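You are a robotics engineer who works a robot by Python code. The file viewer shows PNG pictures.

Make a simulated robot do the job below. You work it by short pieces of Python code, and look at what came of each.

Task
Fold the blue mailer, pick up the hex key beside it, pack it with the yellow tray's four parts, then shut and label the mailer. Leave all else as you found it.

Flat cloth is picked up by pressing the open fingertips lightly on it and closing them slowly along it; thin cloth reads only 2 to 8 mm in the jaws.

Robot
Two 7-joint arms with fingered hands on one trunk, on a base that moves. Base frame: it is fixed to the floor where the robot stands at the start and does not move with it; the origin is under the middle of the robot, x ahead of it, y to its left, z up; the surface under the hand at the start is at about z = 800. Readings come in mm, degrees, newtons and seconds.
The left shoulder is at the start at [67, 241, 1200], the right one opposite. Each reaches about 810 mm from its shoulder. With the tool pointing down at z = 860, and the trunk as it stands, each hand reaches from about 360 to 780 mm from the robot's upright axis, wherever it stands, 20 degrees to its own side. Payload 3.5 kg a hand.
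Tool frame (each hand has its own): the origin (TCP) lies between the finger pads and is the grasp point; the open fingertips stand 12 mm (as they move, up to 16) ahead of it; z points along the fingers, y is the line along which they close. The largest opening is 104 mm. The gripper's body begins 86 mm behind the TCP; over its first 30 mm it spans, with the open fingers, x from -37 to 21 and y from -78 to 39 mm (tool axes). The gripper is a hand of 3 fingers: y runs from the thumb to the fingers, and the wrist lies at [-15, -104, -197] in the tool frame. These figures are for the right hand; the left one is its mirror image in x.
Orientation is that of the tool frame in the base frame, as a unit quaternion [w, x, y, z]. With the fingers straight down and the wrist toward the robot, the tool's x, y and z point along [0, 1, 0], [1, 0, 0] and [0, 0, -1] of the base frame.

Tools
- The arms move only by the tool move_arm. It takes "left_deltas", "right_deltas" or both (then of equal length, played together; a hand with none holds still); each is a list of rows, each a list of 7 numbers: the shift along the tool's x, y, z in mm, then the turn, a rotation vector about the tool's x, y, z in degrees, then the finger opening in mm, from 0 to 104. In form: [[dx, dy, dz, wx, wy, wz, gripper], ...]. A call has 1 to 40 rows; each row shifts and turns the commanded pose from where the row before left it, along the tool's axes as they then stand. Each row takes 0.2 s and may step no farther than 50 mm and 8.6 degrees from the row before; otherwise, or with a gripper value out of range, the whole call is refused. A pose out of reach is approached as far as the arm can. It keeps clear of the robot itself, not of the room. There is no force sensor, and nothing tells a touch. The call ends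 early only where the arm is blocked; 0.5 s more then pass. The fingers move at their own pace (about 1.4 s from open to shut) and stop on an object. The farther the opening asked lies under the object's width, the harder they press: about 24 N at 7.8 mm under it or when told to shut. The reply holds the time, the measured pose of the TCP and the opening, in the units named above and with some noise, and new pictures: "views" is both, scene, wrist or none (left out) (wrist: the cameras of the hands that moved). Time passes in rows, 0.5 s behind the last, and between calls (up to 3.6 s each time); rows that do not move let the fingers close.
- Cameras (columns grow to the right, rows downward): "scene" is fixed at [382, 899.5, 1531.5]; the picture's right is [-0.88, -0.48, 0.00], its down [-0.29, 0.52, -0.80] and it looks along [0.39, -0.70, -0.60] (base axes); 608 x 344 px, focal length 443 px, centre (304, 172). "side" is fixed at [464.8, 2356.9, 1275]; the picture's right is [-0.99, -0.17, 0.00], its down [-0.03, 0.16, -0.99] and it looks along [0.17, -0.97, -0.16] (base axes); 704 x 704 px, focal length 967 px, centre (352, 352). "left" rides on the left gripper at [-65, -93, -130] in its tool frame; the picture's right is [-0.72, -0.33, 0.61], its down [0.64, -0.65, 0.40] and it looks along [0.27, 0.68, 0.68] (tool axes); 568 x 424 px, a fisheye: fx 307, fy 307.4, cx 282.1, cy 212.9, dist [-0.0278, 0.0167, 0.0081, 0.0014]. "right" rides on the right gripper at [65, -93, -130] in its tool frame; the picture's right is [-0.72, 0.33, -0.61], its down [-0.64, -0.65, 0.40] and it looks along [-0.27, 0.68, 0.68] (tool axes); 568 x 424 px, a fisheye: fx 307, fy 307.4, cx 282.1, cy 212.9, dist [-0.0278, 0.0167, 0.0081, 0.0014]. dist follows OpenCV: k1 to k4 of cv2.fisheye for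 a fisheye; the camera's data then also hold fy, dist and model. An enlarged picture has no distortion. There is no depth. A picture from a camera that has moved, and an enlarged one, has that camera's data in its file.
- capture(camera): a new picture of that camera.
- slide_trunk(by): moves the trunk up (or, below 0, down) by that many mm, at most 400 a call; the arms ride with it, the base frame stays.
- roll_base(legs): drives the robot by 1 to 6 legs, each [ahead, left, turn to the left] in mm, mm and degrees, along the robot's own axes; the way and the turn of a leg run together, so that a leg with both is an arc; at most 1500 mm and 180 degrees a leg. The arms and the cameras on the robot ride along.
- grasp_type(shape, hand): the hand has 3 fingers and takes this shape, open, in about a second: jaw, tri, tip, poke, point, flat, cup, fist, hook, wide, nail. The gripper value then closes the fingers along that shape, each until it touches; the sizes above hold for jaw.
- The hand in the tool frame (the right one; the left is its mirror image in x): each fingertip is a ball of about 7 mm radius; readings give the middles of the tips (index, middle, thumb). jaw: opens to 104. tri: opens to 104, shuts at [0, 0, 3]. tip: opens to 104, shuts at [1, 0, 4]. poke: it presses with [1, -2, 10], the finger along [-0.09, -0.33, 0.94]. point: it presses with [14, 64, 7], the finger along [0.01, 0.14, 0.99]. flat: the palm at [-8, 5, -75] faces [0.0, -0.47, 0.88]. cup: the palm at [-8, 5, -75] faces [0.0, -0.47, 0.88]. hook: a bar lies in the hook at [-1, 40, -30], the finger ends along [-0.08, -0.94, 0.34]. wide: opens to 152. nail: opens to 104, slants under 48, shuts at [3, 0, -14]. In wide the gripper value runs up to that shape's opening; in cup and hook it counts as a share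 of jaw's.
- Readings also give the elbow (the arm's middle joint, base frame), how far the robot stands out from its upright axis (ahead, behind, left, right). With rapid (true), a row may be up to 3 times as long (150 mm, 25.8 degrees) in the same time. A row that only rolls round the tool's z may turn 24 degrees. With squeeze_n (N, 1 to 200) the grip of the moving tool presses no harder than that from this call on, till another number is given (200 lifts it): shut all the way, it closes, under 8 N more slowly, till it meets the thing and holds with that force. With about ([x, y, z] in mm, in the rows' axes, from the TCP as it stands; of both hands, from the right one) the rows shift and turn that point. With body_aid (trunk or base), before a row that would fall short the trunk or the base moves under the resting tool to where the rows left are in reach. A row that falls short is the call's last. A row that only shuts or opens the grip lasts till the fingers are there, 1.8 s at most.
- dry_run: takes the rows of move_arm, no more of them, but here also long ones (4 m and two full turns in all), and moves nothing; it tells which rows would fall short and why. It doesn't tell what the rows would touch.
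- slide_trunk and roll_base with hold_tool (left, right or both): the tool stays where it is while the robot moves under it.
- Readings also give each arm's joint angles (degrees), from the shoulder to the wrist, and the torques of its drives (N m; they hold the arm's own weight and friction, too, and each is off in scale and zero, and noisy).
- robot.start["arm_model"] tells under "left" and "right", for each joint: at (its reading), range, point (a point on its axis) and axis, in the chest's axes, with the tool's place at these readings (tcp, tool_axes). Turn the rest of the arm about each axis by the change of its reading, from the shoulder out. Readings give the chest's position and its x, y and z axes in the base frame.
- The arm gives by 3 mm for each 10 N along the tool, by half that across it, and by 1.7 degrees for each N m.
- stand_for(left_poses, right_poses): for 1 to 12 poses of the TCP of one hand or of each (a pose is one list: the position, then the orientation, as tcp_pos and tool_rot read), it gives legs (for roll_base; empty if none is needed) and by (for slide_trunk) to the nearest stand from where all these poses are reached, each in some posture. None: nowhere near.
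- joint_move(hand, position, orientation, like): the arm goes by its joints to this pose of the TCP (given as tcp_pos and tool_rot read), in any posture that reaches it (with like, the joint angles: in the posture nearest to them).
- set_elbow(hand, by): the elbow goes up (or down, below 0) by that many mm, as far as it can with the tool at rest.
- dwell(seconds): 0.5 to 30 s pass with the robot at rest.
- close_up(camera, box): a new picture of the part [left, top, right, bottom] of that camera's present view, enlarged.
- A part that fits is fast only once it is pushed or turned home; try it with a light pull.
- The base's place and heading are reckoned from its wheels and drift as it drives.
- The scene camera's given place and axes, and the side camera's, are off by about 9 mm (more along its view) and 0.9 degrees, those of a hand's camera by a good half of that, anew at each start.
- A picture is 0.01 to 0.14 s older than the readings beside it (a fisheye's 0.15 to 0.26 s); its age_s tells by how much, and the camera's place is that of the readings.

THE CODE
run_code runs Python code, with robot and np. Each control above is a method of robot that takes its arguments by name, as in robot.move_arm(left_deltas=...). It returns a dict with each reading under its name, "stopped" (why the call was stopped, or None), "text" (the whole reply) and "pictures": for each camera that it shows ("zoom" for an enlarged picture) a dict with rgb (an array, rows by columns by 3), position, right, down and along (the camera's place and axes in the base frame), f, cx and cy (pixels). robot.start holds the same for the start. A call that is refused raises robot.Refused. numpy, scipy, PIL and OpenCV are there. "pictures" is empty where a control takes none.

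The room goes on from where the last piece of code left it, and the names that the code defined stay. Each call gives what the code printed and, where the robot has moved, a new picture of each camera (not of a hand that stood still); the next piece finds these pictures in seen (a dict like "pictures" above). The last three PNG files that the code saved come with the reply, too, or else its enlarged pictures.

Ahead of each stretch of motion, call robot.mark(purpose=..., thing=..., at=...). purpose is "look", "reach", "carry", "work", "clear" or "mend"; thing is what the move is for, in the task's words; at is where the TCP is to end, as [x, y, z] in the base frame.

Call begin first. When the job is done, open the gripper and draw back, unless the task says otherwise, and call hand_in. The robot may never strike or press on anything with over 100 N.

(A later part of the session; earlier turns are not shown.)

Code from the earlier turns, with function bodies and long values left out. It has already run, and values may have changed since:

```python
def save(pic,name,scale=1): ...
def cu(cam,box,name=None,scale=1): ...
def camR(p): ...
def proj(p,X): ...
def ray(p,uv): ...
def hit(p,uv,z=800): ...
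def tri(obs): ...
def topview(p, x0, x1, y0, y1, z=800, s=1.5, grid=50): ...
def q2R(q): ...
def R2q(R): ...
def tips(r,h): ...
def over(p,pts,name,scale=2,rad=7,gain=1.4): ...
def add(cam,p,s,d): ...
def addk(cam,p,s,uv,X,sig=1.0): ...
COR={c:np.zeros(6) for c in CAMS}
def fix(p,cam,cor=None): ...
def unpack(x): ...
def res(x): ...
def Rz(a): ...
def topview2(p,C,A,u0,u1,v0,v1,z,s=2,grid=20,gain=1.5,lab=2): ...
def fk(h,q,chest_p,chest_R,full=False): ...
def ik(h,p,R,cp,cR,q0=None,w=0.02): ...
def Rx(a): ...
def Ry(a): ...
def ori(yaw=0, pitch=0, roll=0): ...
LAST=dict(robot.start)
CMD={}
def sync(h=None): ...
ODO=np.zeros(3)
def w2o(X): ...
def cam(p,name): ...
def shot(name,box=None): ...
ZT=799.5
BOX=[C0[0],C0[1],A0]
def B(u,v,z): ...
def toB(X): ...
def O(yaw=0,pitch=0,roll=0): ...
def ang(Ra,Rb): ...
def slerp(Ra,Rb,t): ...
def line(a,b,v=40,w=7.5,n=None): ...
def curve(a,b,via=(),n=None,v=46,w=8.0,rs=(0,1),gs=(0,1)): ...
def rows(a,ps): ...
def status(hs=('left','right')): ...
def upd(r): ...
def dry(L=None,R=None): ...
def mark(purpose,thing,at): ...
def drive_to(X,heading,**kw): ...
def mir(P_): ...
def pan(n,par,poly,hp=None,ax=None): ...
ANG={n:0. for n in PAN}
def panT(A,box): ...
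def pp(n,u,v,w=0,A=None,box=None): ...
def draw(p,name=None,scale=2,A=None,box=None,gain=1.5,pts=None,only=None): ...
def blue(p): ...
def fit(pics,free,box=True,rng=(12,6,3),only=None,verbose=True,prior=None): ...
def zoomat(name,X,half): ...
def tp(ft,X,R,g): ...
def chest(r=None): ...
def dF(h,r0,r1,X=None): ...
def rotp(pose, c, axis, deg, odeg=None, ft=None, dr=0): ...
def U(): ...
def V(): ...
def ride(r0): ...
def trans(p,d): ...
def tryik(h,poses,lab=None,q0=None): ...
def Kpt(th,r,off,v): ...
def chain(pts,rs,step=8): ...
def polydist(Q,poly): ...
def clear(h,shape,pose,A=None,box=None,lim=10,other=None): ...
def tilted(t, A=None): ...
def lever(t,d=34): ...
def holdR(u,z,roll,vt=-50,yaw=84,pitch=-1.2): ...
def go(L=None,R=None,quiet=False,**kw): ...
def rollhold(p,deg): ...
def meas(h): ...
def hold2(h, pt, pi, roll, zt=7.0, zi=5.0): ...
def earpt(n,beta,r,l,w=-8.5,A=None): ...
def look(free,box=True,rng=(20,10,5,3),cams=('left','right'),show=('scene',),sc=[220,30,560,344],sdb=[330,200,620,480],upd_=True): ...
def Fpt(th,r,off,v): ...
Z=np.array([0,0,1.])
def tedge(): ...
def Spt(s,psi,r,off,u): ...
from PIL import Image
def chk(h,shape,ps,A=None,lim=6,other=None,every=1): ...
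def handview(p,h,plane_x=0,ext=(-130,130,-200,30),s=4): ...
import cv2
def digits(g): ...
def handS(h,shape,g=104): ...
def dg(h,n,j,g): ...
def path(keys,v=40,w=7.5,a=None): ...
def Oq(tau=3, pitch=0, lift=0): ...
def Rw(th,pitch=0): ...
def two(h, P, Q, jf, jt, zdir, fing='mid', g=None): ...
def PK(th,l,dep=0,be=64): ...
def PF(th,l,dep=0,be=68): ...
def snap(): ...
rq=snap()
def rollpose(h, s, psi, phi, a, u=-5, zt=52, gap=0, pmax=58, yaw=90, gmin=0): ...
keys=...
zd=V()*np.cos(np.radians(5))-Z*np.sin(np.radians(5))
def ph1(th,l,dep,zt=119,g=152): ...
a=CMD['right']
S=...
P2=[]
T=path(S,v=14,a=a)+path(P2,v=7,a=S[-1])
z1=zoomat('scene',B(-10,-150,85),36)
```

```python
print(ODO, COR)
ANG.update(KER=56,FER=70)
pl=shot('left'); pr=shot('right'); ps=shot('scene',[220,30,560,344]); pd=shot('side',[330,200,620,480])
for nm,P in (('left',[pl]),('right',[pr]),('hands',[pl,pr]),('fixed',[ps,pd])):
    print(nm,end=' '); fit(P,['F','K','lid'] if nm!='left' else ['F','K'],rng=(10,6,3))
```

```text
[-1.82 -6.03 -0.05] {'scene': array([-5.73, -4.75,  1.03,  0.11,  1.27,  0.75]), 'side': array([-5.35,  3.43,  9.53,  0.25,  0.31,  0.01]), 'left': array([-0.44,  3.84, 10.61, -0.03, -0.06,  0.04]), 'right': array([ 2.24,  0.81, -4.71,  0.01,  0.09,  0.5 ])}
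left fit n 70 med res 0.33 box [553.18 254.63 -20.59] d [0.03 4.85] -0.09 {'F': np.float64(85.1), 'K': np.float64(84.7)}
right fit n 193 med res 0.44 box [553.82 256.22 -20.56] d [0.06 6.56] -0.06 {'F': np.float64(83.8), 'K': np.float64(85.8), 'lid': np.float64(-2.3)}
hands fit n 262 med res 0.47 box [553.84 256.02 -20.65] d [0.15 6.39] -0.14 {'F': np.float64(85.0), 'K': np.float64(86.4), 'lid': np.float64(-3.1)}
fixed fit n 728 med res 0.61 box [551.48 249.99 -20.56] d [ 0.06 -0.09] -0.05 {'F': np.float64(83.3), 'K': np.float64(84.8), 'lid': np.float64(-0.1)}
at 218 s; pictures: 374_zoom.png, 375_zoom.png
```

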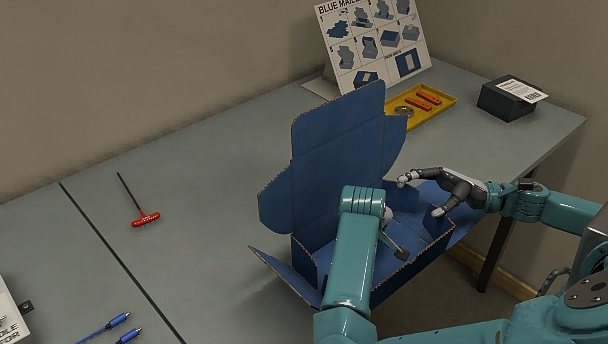

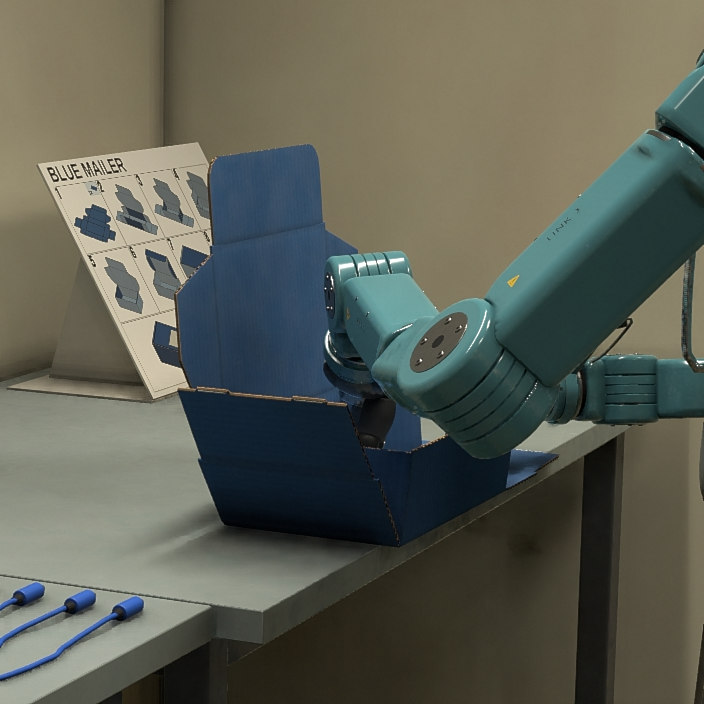

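```python
ODO[0]+=2.1; ODO[1]+=5.6; BOX[0]+=2.1; BOX[1]+=5.6
ps=shot('scene',[220,30,560,344]); pd=shot('side',[330,200,620,480])
A_,b_=fit([ps,pd,pl,pr],['F','K','lid','SL'],rng=(6,3)); ANG.update(A_); BOX[:]=b_
ANG.update(F=86.5,K=86.5,lid=0)
RP=[rollpose('left',1,ps_,ph,a_,zt=zt) for ps_,ph,a_,zt in keys]
bias=V()*1.5+Z*2.5
RP=[((p[0]+bias,p[1],p[2]),A_) for p,A_ in RP]
a=CMD['left']; p0=RP[0][0]
Lin=curve(a,p0,via=[a[0]+Z*170,B(-20,130,330),B(-10,400,260),p0[0]+V()*90+Z*5],rs=(0.25,0.85),gs=(0.3,0.8))
chk('left','jaw',Lin[:-1],lim=12)
b=CMD['right']; Rdn=line(b,(b[0]-Z*2.2,b[1],b[2]),n=2)
L2=path([p for p,_ in RP[1:6]],v=17,a=p0)
dry(Lin+L2)
mark('reach','blue mailer (left side wall)',p0[0]); go(Lin,Rdn)
mark('work','blue mailer (raise the left side wall)',L2[-1][0]); go(L2)
ANG.update(SL=90,TL=22,IL=22)
pics=look(['F','K','lid','SL','IL'],show=('left','right','scene'),rng=(14,8,4,3),sc=[260,100,500,344]); status(['right'])
```

```text
fit n 1012 med res 0.79 box [553.69 255.69 -20.59] d [0.12 0.04] -0.09 {'F': np.float64(85.0), 'K': np.float64(85.8), 'lid': np.float64(-1.8), 'SL': np.float64(53.7)}
dry 28 rows: left hand would fall short: row 16 (row 16: joint 5, 6 at its end (1 is at the shoulder); short by 12.0 mm and 1.0 degrees; another posture of the arm reaches the last pose; with body_aid the robot looks for a place from which the rows are in reach)
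left fingertips at the last pose, as now bent (base frame): [[573.0, 345.0, 946.0], [588.0, 338.0, 945.0], [599.0, 402.0, 849.0]]
left tcp [ -8.13 296.6   94.7 ] dev [-0.63 37.3  18.68] rot 1.1 w 74.8 jaw tipsB [[-14.2, 268.7, 129.5], [4.0, 268.9, 129.6], [-8.0, 318.3, 55.5]]
   q [58.6, 39.1, -68.8, 18.2, 165.2, -115.6, -120.6] tq [15.07, 5.68, 1.59, 0.33, 0.7, -0.67, 0.19] elb [-194.  379.  250.] ft [[-6.4, 44.3, 4.5], [11.8, 44.4, 4.5], [0.4, -44.7, 3.1]]
right tcp [  -1.89 -129.42   88.1 ] dev [0.59 1.71 3.11] rot 0.4 w 90.0 wide tipsB [[48.4, -133.3, 100.7], [51.0, -134.7, 85.3], [-49.9, -116.7, 88.7]]
   q [-5.7, 20.8, -10.4, 103.6, 118.4, -26.9, -21.0] tq [-2.5, 4.43, -0.47, -1.34, -1.23, -0.36, -0.52] elb [-403. -383.  117.] ft [[5.3, 51.6, 4.0], [-10.4, 52.0, 4.2], [8.3, -48.8, 4.1]]
NOTE: ['left hand out of reach, approached as far as the arm can: row 16 (row 16: joint 5, 6 at its end (1 is at the shoulder); short by 12.0 mm and 1.0 degrees)', "left joints allow a turn about the tool's z of: [0.0, -100.0]", "right joints allow a turn about the tool's z of: [20.0, -150.0]"]
left tcp [ -9.08 162.93 114.5 ] dev [-1.58 37.65 13.86] rot 1.3 w 71.5 jaw tipsB [[-14.5, 136.7, 147.6], [2.5, 136.4, 147.1], [-9.2, 184.2, 76.6]]
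   q [35.8, 41.8, -35.2, 69.1, 145.4, -83.2, -101.1] tq [13.49, 6.02, 2.86, 3.13, 0.94, -0.36, 0.2] elb [-266.  396.  205.] ft [[-5.8, 42.0, 3.9], [11.2, 41.9, 4.5], [0.2, -43.4, 2.9]]
NOTE: ["left joints allow a turn about the tool's z of: [90.0, -80.0]"]
fit n 1043 med res 0.92 box [552.61 255.23 -20.48] d [-0.85 -0.81] 0.11 {'F': np.float64(85.3), 'K': np.float64(84.1), 'lid': np.float64(0.5), 'SL': np.float64(86.9), 'IL': np.float64(23.6)}
right tcp [  -1.26 -128.7    88.  ] dev [0.63 1.61 3.01] rot 0.4 w 90.1 wide tipsB [[49.1, -132.7, 100.6], [51.6, -134.1, 85.2], [-49.2, -115.9, 88.6]]
   q [-5.7, 20.6, -10.4, 103.3, 118.5, -27.1, -21.2] tq [-2.24, 4.68, -0.44, -0.72, -1.32, -0.04, -0.53] elb [-401. -378.  120.] ft [[5.3, 51.6, 4.0], [-10.4, 52.0, 4.2], [8.3, -48.8, 4.1]]
at 229 s; pictures: scene, left, side, a.png, b.png, c.png
```

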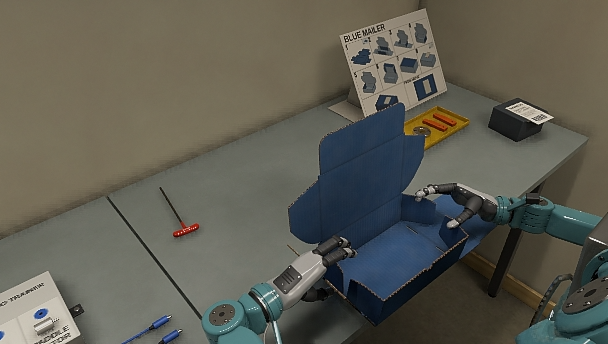

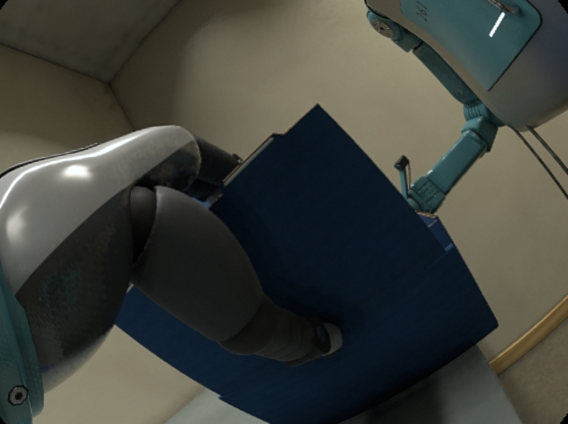

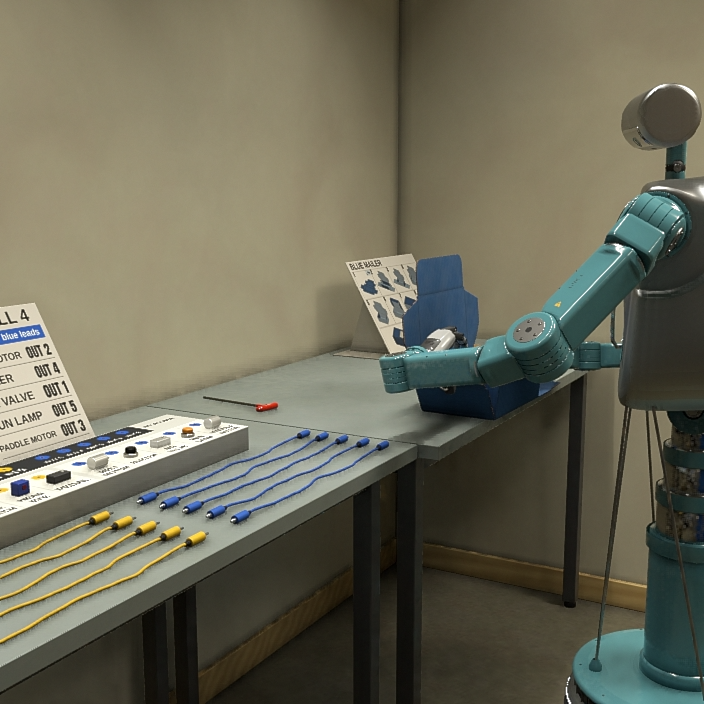

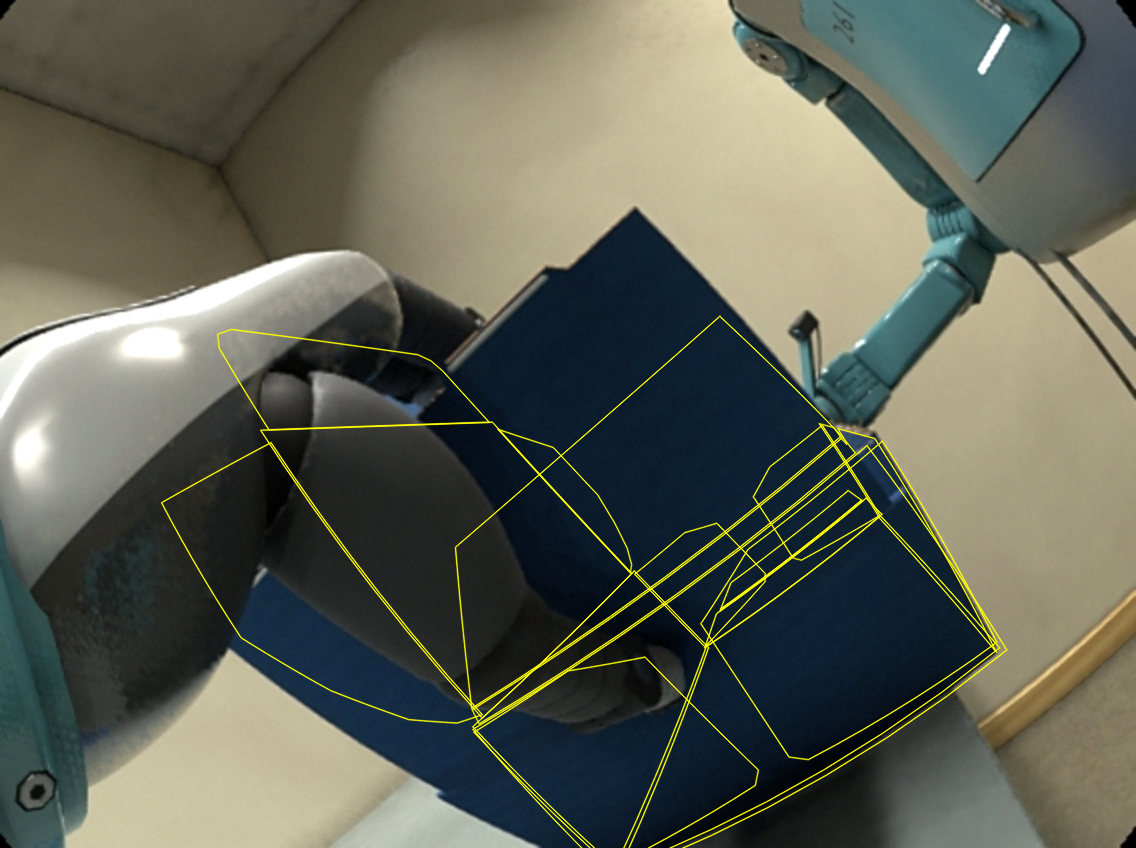

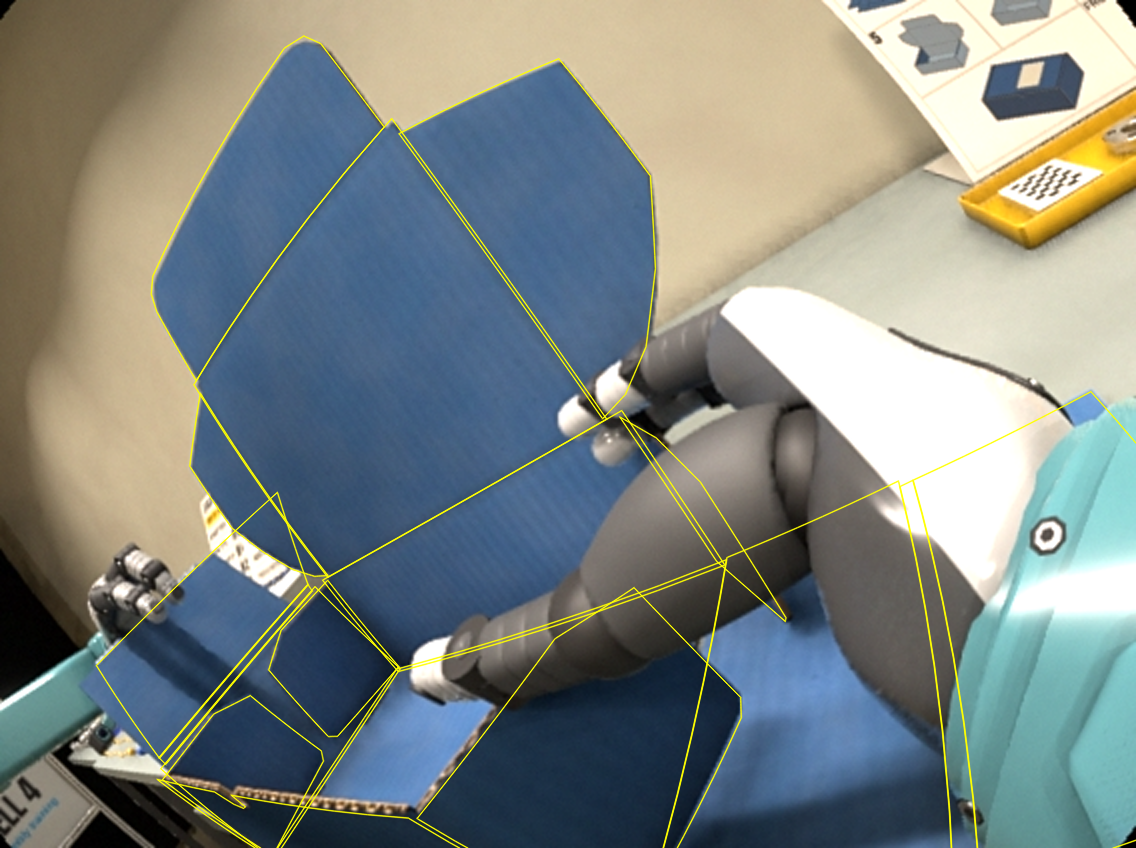

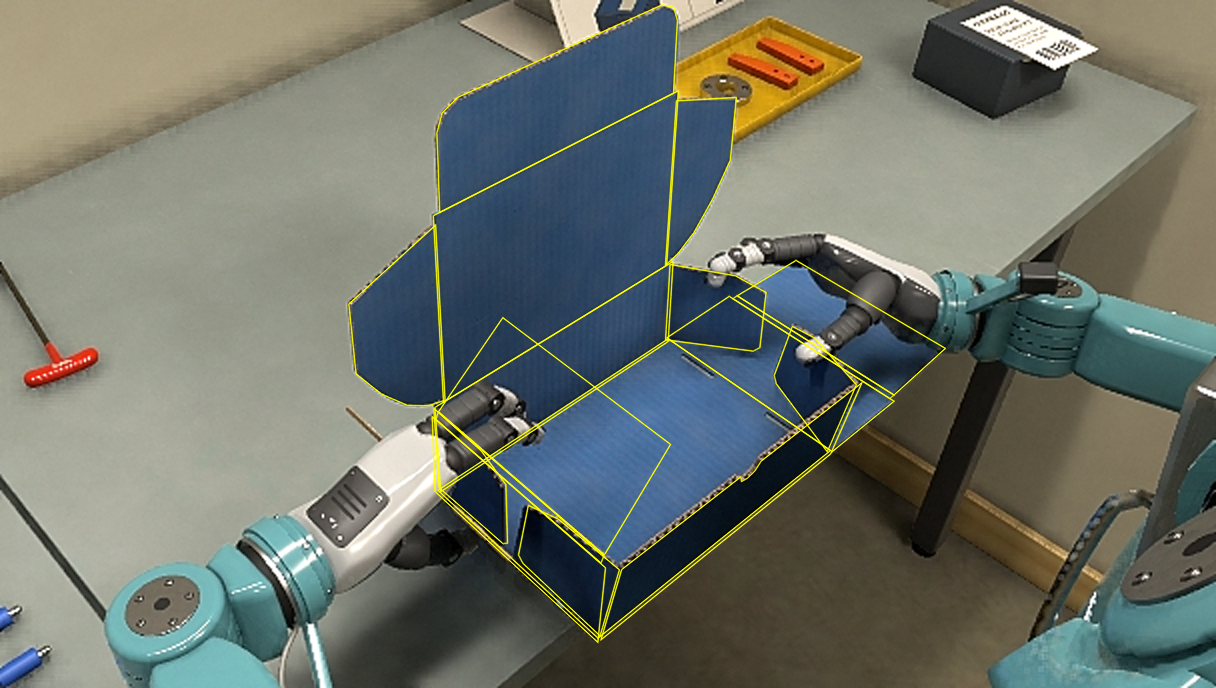

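```python
def run(L=None,R=None,**kw):
    r=dry(L,R)
    if 'every row is in reach' not in r['text']: raise RuntimeError('not in reach')
    return go(L,R,**kw)
ANG.update(SL=60,TL=2,IL=2,F=85.5,K=85)
pics=look(['SL','IL'],box=False,show=('left',),rng=(25,12,6,3))
sync('left'); a=(CMD['left'][0],CMD['left'][1],75.); CMD['left']=a
keys=[(52,0,60,52,72),(61,5,57,52,74),(70,12,55,52,77),(80,20,53,52,80),(90,30,52,54,83),(90,45,50,55,86),(90,60,50,54,88),(90,75,50,53,90),(90,90,50,52,90),(90,105,50,50,90),(90,120,50,47,90),(90,135,50,43,90),(90,150,50,40,90),(90,162,50,37,90),(90,172,50,35,90),(90,180,50,34,90)]
RP=[rollpose('left',1,ps_,ph,a_,zt=zt,yaw=yw) for ps_,ph,a_,zt,yw in keys]
p0=RP[0][0]
Lin=curve(a,p0,via=[a[0]+Z*30+V()*50,a[0]+V()*165+Z*35-U()*10,p0[0]+V()*35+Z*5],rs=(0,0.6),v=25)
Ar=dict(ANG,SL=55,TL=0,IL=0)
for i,p in enumerate(Lin): print(i,toB(p[0]+p[1]@dg('left','mid',3,75)).round(),clear('left','jaw',p,Ar,lim=8))
L2=path([p for p,_ in RP[1:6]],v=17,a=p0); dry(Lin+L2)
```

```text
fit n 1066 med res 1.13 box [552.61 255.23 -20.48] d [0. 0.] 0.0 {'SL': np.float64(61.8), 'IL': np.float64(-4.7)}
0 [  4. 150. 156.] {'thb:IL': 1.0}
1 [  5. 171. 163.] {}
2 [  5. 196. 168.] {}
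3 [  4. 222. 169.] {}
4 [  4. 243. 165.] {}
5 [  4. 257. 156.] {}
6 [  3. 262. 144.] {}
7 [  3. 258. 132.] {}
8 [  3. 249. 123.] {}
9 [  3. 239. 117.] {}
10 [  3. 231. 114.] {'idx:IL': 6.1}
dry 20 rows: every row is in reach
left fingertips at the last pose, as now bent (base frame): [[574.0, 351.0, 931.0], [590.0, 346.0, 931.0], [593.0, 393.0, 859.0]]
at 229 s; pictures: scene, side, a.png
```

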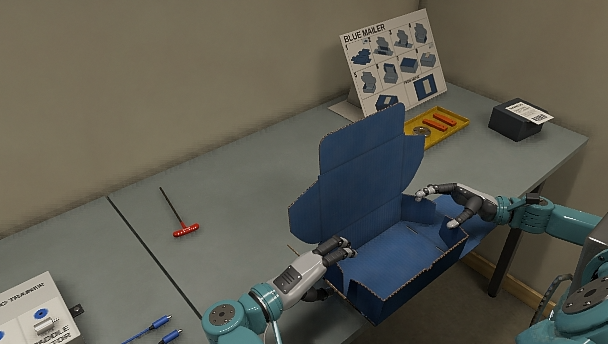

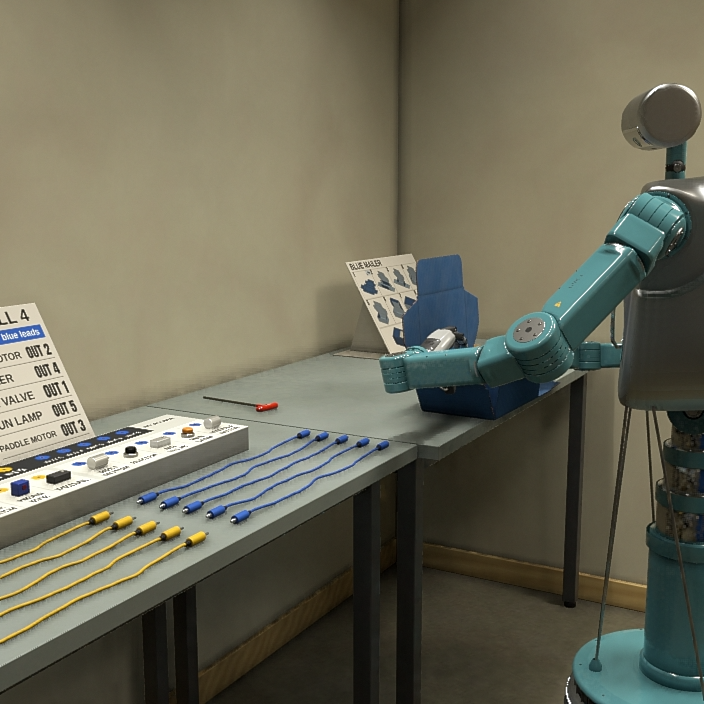

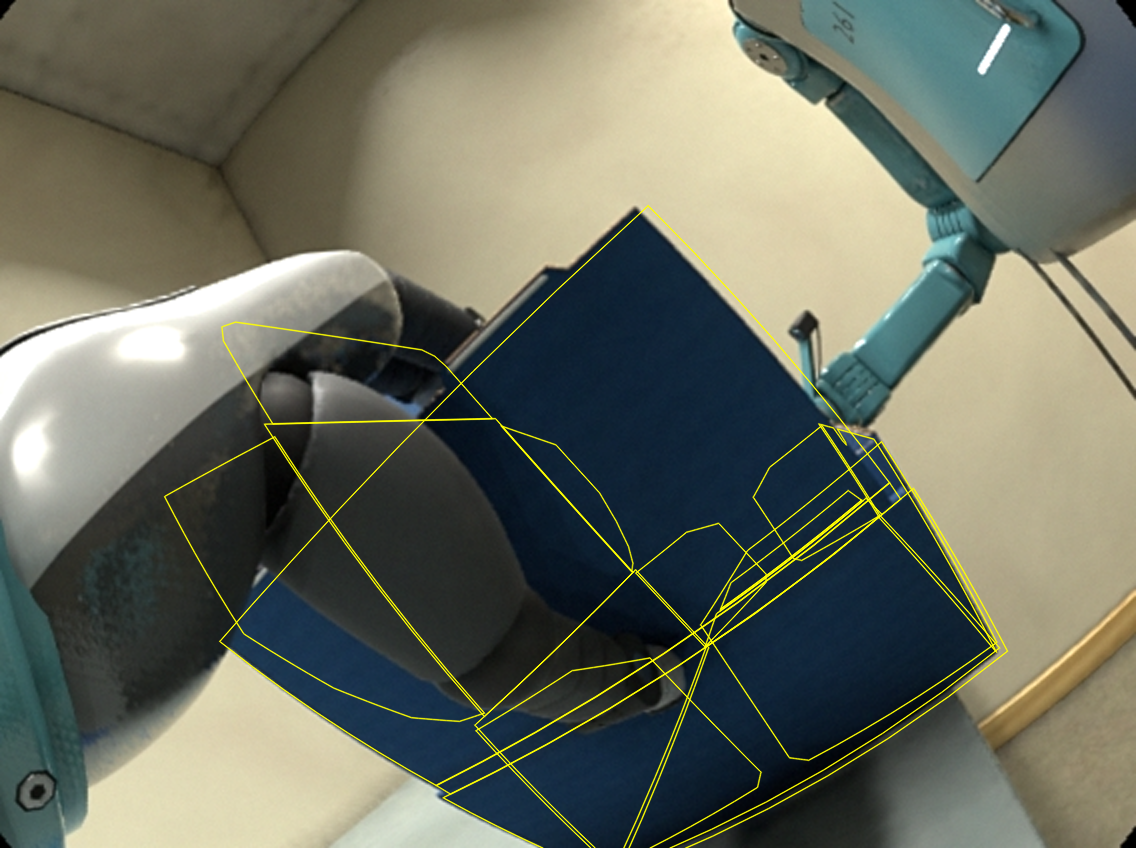

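```python
p0=RP[1][0]; p0=(p0[0]+V()*8,p0[1],p0[2])
Lin=curve(a,p0,via=[a[0]+Z*30+V()*50,a[0]+V()*150+Z*35-U()*10,p0[0]+V()*42+Z*8],rs=(0,0.6),v=28)
for Ar in (dict(ANG,SL=55,TL=0,IL=0),dict(ANG,SL=61,TL=0,IL=0)): chk('left','jaw',Lin[1:-1],Ar,lim=7)
L2=path([p for p,_ in RP[2:6]],v=17,a=p0)
mark('work','blue mailer (raise the left side wall)',L2[-1][0]); run(Lin+L2)
ANG.update(SL=88,TL=22,IL=22)
pics=look(['F','K','lid','SL','IL'],show=('left','right','scene'),rng=(14,8,4,3),sc=[260,100,500,344]); status(['right'])
```

```text
left 6 [-15. 260. 103.] {'mid:IL': 1.7, 'idx:IL': -1.7}
left 7 [-15. 248.  96.] {'mid:IL': -5.8, 'idx:IL': -7.0}
dry 18 rows: every row is in reach
left fingertips at the last pose, as now bent (base frame): [[574.0, 351.0, 931.0], [590.0, 346.0, 931.0], [593.0, 393.0, 860.0]]
left tcp [ -9.1  123.81  99.4 ] dev [0.17 0.27 1.26] rot 0.3 w 65.7 jaw tipsB [[-13.2, 99.3, 130.3], [3.9, 99.8, 130.9], [-10.0, 140.5, 64.4]]
   q [26.8, 32.8, -22.1, 74.6, 133.4, -79.5, -97.1] tq [10.7, 5.02, 1.69, 5.15, 0.65, -0.01, 0.17] elb [-283.  361.  167.] ft [[-5.7, 39.0, 4.2], [11.4, 39.8, 4.5], [0.1, -38.5, 4.3]]
NOTE: ["left joints allow a turn about the tool's z of: [100.0, -70.0]"]
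fit n 1005 med res 0.91 box [552.97 255.15 -20.46] d [0.37 0.05] 0.02 {'F': np.float64(85.2), 'K': np.float64(85.0), 'lid': np.float64(-0.4), 'SL': np.float64(91.5), 'IL': np.float64(21.5)}
right tcp [  -1.83 -128.6    87.9 ] dev [0.47 1.76 2.91] rot 0.4 w 90.0 wide tipsB [[48.5, -132.6, 100.5], [51.0, -134.0, 85.1], [-49.8, -115.8, 88.5]]
   q [-5.7, 20.7, -10.4, 103.5, 118.4, -27.0, -21.1] tq [-1.92, 4.32, -0.29, -1.07, -1.18, -0.39, -0.41] elb [-404. -381.  118.] ft [[5.3, 51.6, 4.0], [-10.4, 52.0, 4.2], [8.3, -48.8, 4.1]]
at 233 s; pictures: scene, left, side, a.png, b.png, c.png
```

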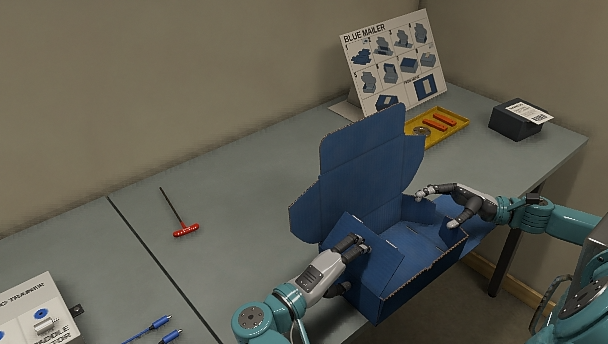

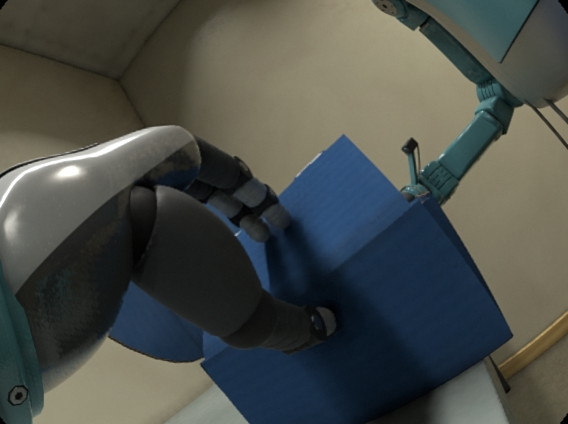

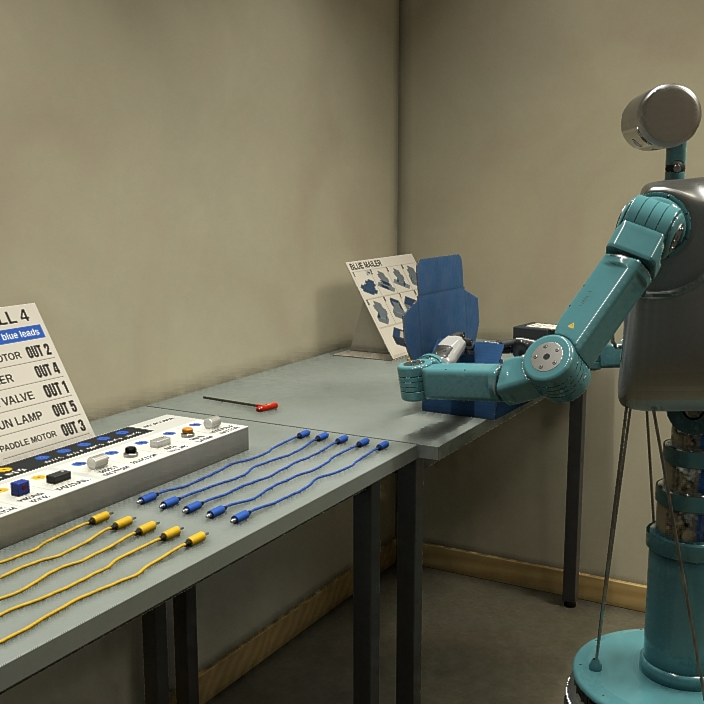

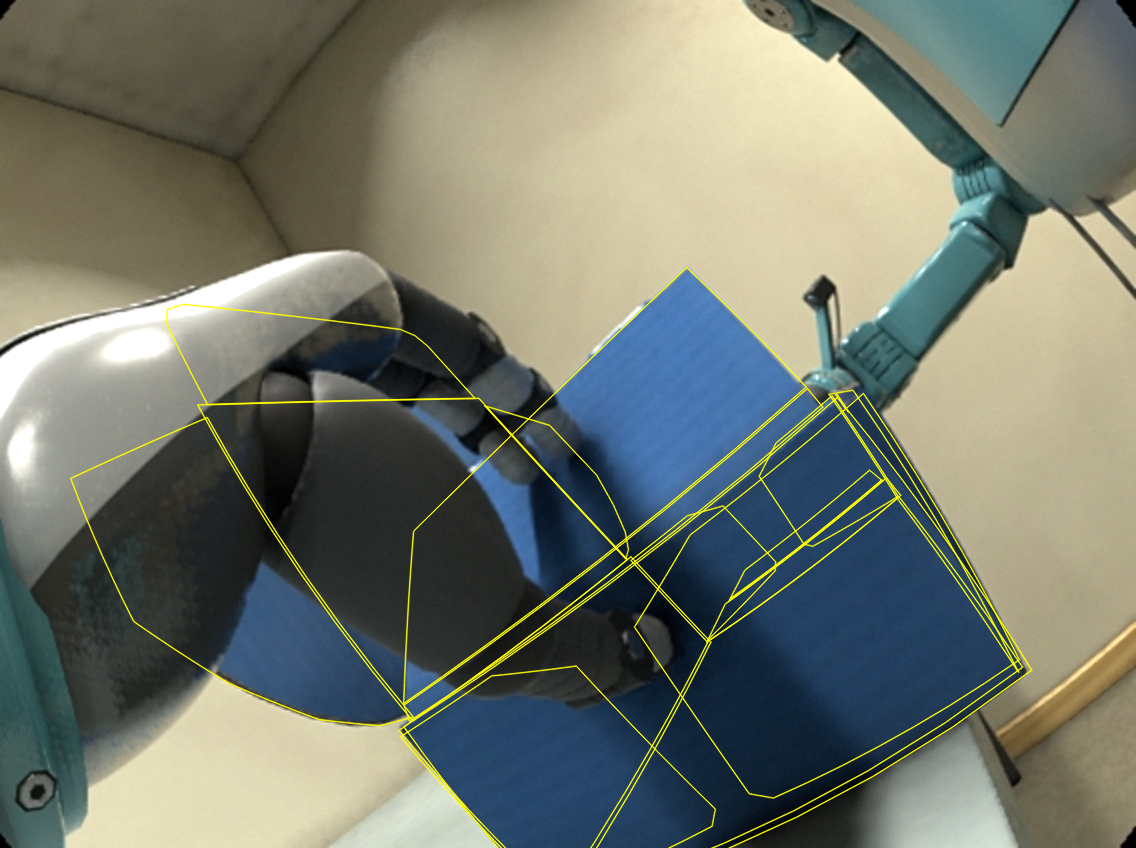

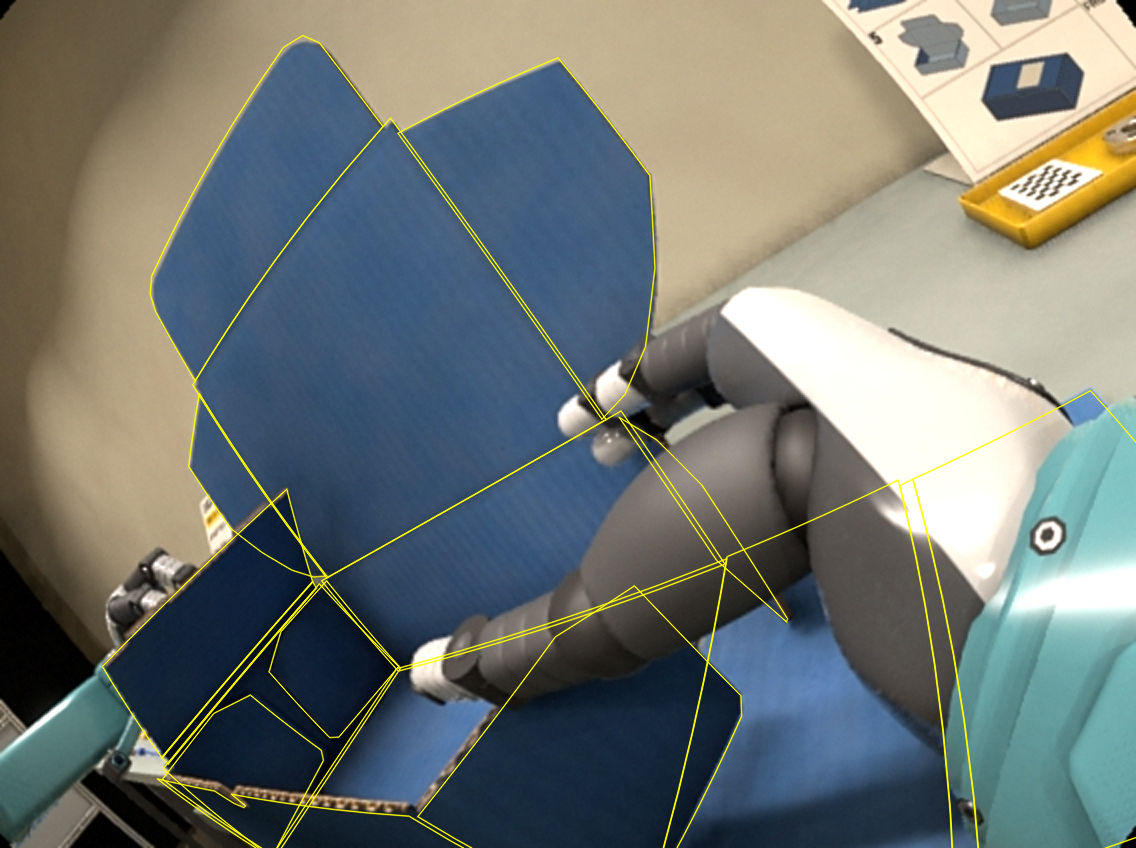

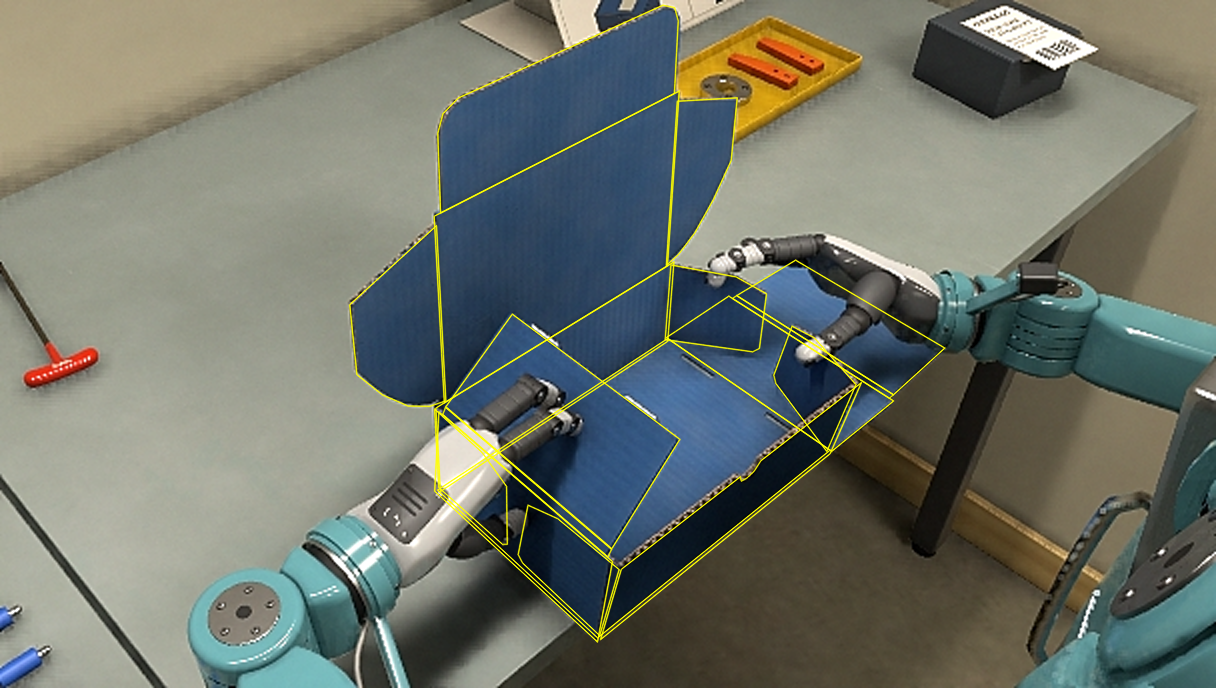

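```python
L3=path([p for p,_ in RP[6:13]],v=7,w=5,a=CMD['left'])
mark('work','blue mailer (roll the left inner wall over the ears)',RP[-1][0][0]); run(L3+[L3[-1]])
ANG.update(SL=90,TL=75,IL=75)
pics=look(['F','K','SL','IL'],show=('left','right','scene'),rng=(8,4,3),sc=[260,100,500,344]); status(['right'])
```

```text
dry 15 rows: every row is in reach
left fingertips at the last pose, as now bent (base frame): [[566.0, 328.0, 849.0], [582.0, 322.0, 849.0], [601.0, 404.0, 840.0]]
left tcp [ -6.03 115.22  49.6 ] dev [ 1.81 -0.24  1.21] rot 0.5 w 34.2 jaw tipsB [[-11.3, 91.7, 48.5], [5.0, 90.8, 50.2], [-5.8, 137.3, 43.3]]
   q [46.4, 40.5, -48.5, 95.2, 90.3, -69.5, -58.7] tq [13.05, 4.19, 2.93, 2.8, 0.08, 0.5, 0.05] elb [-231.  393.  225.] ft [[-5.3, 23.2, 3.9], [11.1, 24.3, 2.4], [0.2, -22.7, 3.6]]
NOTE: ["left joints allow a turn about the tool's z of: [140.0, -150.0]"]
fit n 1283 med res 0.86 box [553.66 255.51 -20.7 ] d [0.52 0.58] -0.24 {'F': np.float64(85.1), 'K': np.float64(85.6), 'SL': np.float64(91.5), 'IL': np.float64(72.4)}
right tcp [  -1.8  -129.51   87.8 ] dev [0.47 1.45 2.81] rot 0.4 w 90.0 wide tipsB [[48.5, -133.3, 100.4], [51.1, -134.7, 85.0], [-49.8, -116.9, 88.4]]
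   q [-5.7, 20.7, -10.4, 103.5, 118.4, -27.0, -21.1] tq [-2.13, 4.47, -0.09, -0.53, -1.25, -0.28, -0.44] elb [-403. -383.  118.] ft [[5.3, 51.6, 4.0], [-10.4, 52.0, 4.2], [8.3, -48.8, 4.1]]
at 237 s; pictures: scene, left, side, a.png, b.png, c.png
```

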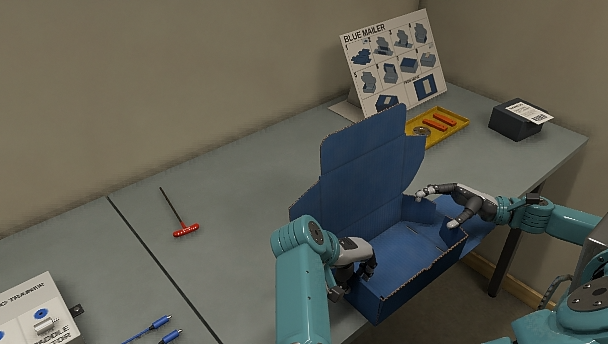

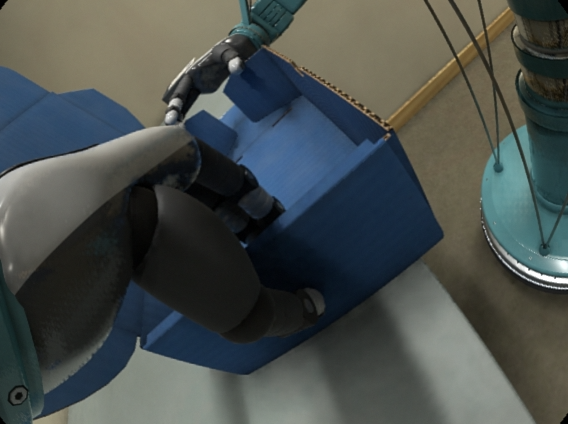

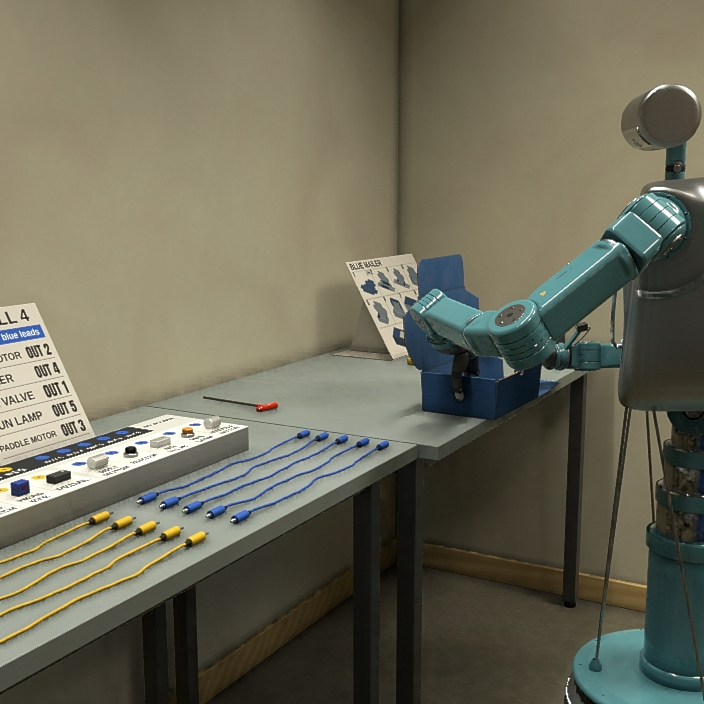

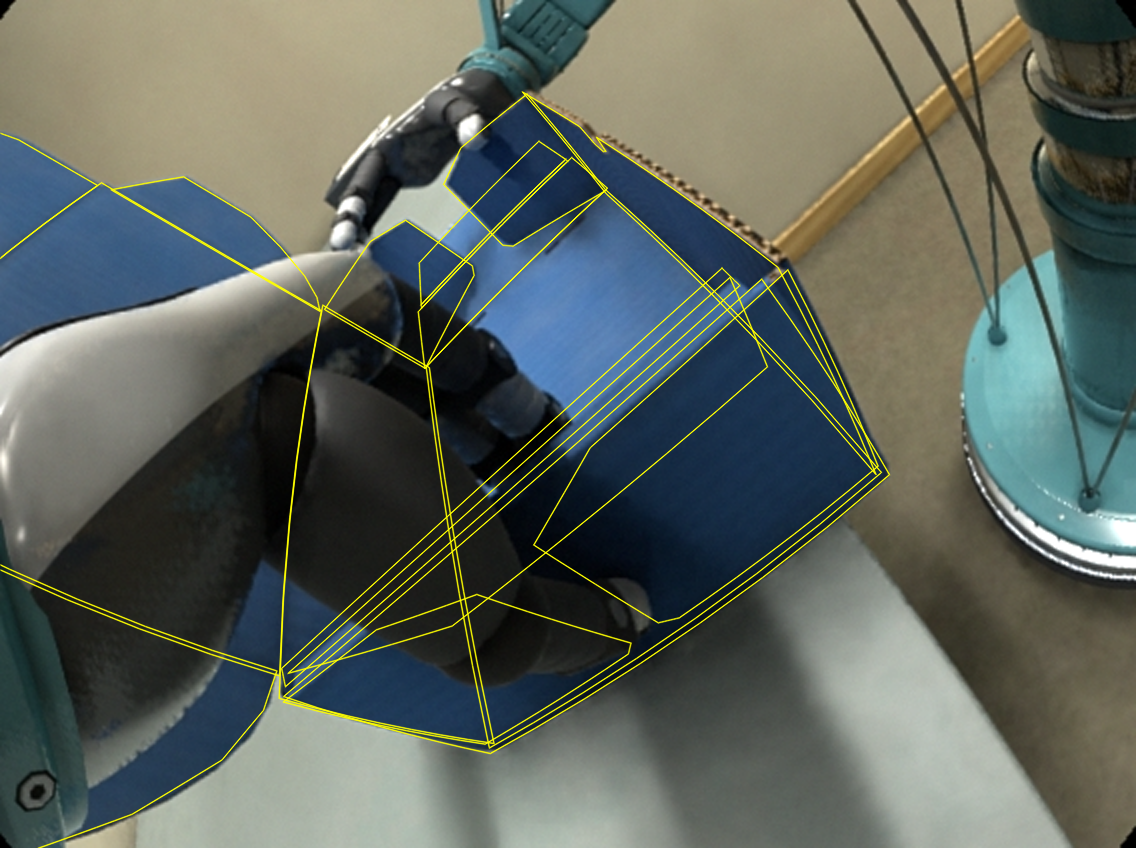

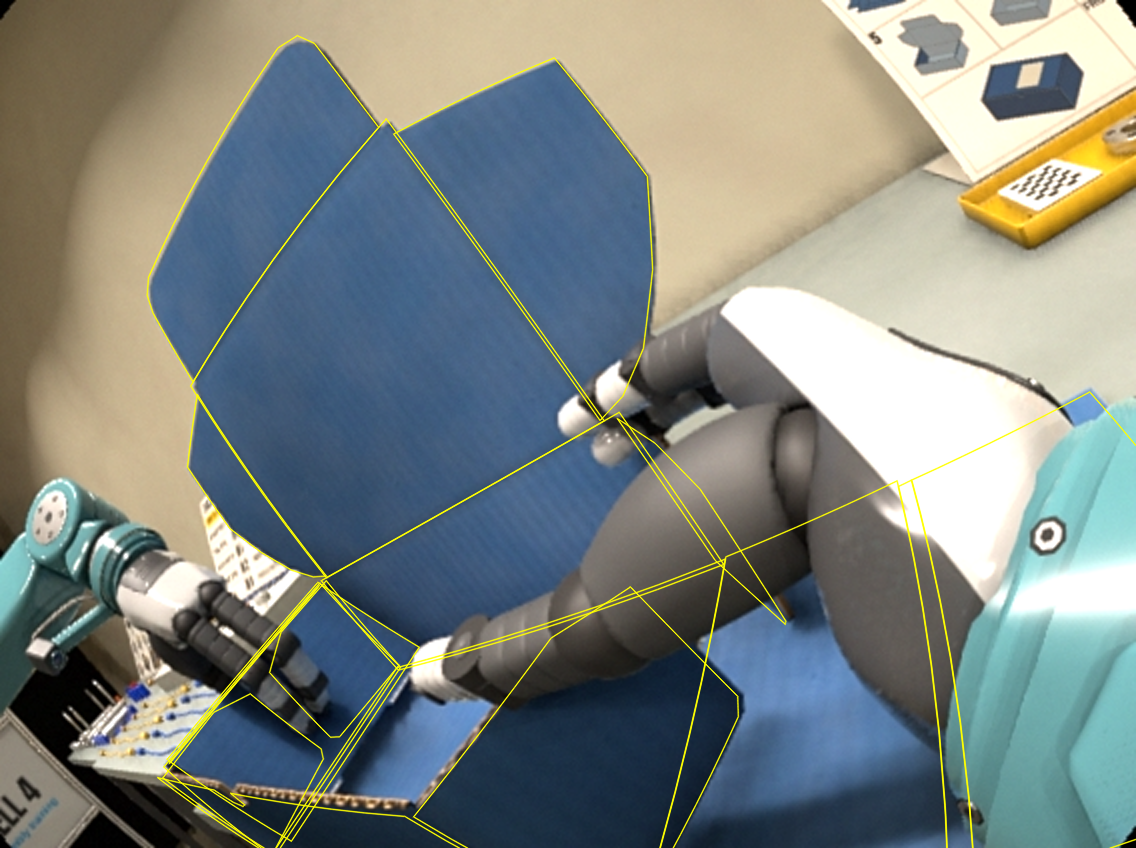

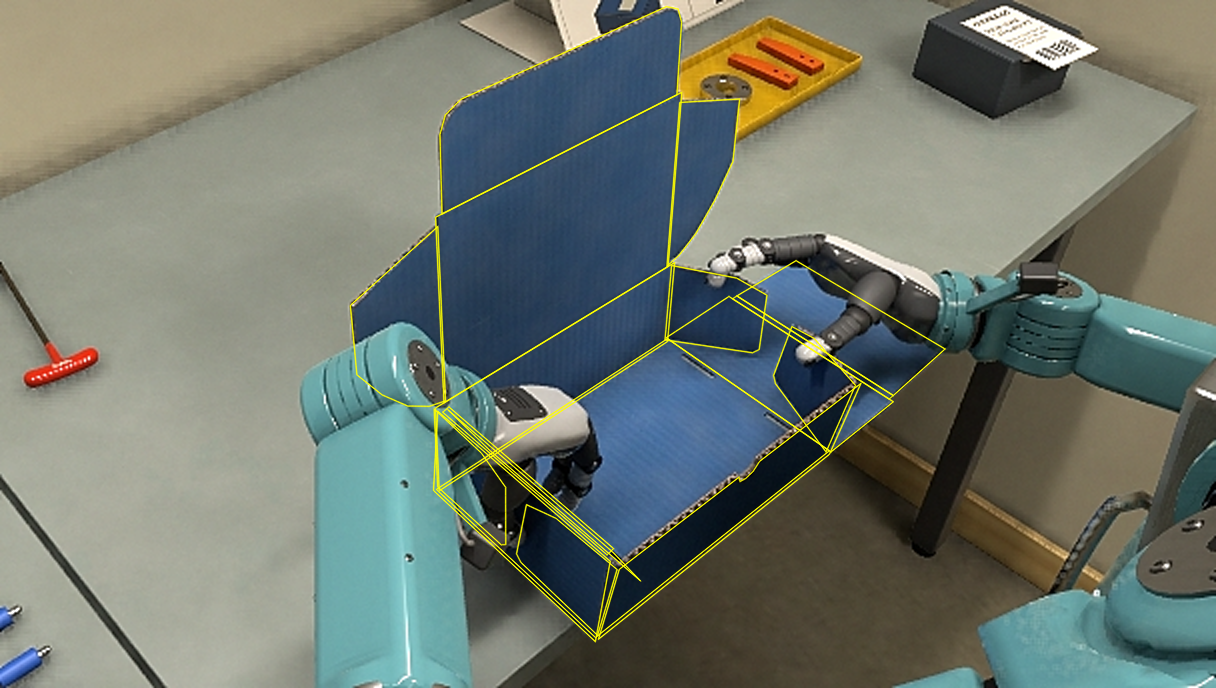

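```python
L4=path([p for p,_ in RP[13:]],v=3,w=5,a=CMD['left'])
e=L4[-1]; L4+=[(e[0],e[1],0.),(e[0],e[1],0.)]
rl=snap(); r=run(L4); print(r['text'])
ANG.update(SL=90,TL=90,IL=90)
def strip(ims,name,w=1000):
    Image.fromarray(np.vstack([cv2.resize(i,(w,int(w*i.shape[0]/i.shape[1])),interpolation=cv2.INTER_AREA) for i in ims])).save(name)
z1=zoomat('right',B(0,122,25),75); strip([z1['rgb']],'a.png',1100)
z2=zoomat('left',B(-40,127,85),90); strip([z2['rgb']],'b.png',1000)
```

```text
dry 9 rows: every row is in reach
left fingertips at the last pose, as now bent (base frame): [[578.0, 360.0, 834.0], [593.0, 353.0, 835.0], [598.0, 396.0, 837.0]]
left tcp [ -7.49 120.95  43.5 ] dev [ 1.38 -5.26  4.31] rot 0.9 w 22.0 jaw tipsB [[-13.9, 104.9, 40.3], [3.9, 104.4, 42.2], [-7.5, 136.2, 41.2]]
   q [49.2, 40.0, -51.8, 96.6, 83.9, -72.2, -53.2] tq [10.35, 6.79, 2.15, 0.45, -0.8, -1.41, 0.0] elb [-223.  384.  229.] ft [[-6.5, 16.0, 3.0], [11.3, 16.6, 1.3], [0.0, -15.2, 2.4]]
NOTE: ["left joints allow a turn about the tool's z of: [140.0, -150.0]"]
t: 239.0
left_tcp_pos: [589.4, 371.3, 843.0]
left_tool_rot: [-0.003, 0.984, -0.178, 0.005]
left_width: 22.0
left_shape: jaw
left_fingertips: [[-6.5, 16.0, 3.0], [11.3, 16.6, 1.3], [0.0, -15.2, 2.4]]
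left_joint angles: [49.2, 40.0, -51.8, 96.6, 83.9, -72.2, -53.2]
left_joint torques: [10.35, 6.79, 2.15, 0.45, -0.8, -1.41, 0.0]
left_elbow: [481.0, 693.4, 1028.4]
right_tcp_pos: [506.0, 134.7, 887.2]
right_tool_rot: [-0.292, 0.608, 0.41, 0.615]
right_width: 90.0
right_shape: wide
right_fingertips: [[5.3, 51.6, 4.0], [-10.4, 52.0, 4.2], [8.3, -48.8, 4.1]]
right_joint angles: [-5.7, 20.7, -10.4, 103.5, 118.4, -27.0, -21.1]
right_joint torques: [-2.35, 4.85, -0.29, -0.53, -1.24, -0.18, -0.42]
right_elbow: [41.1, 39.8, 917.3]
left joints allow a turn about the tool's z of: [140.0, -150.0]
trunk travel left (down, up): [-297.0, 457.0]
robot x, y, heading: [121.9, 376.0, -17.9]
stands out: [515.0, 240.0, 494.0, 408.0]
chest position: [164.5, 360.6, 1202.7]
chest axes: [[0.9426, -0.3081, -0.1289], [0.3107, 0.9505, 0.0005], [0.1224, -0.0405, 0.9917]]
at 239 s; pictures: scene, left, side, a.png, b.png
```

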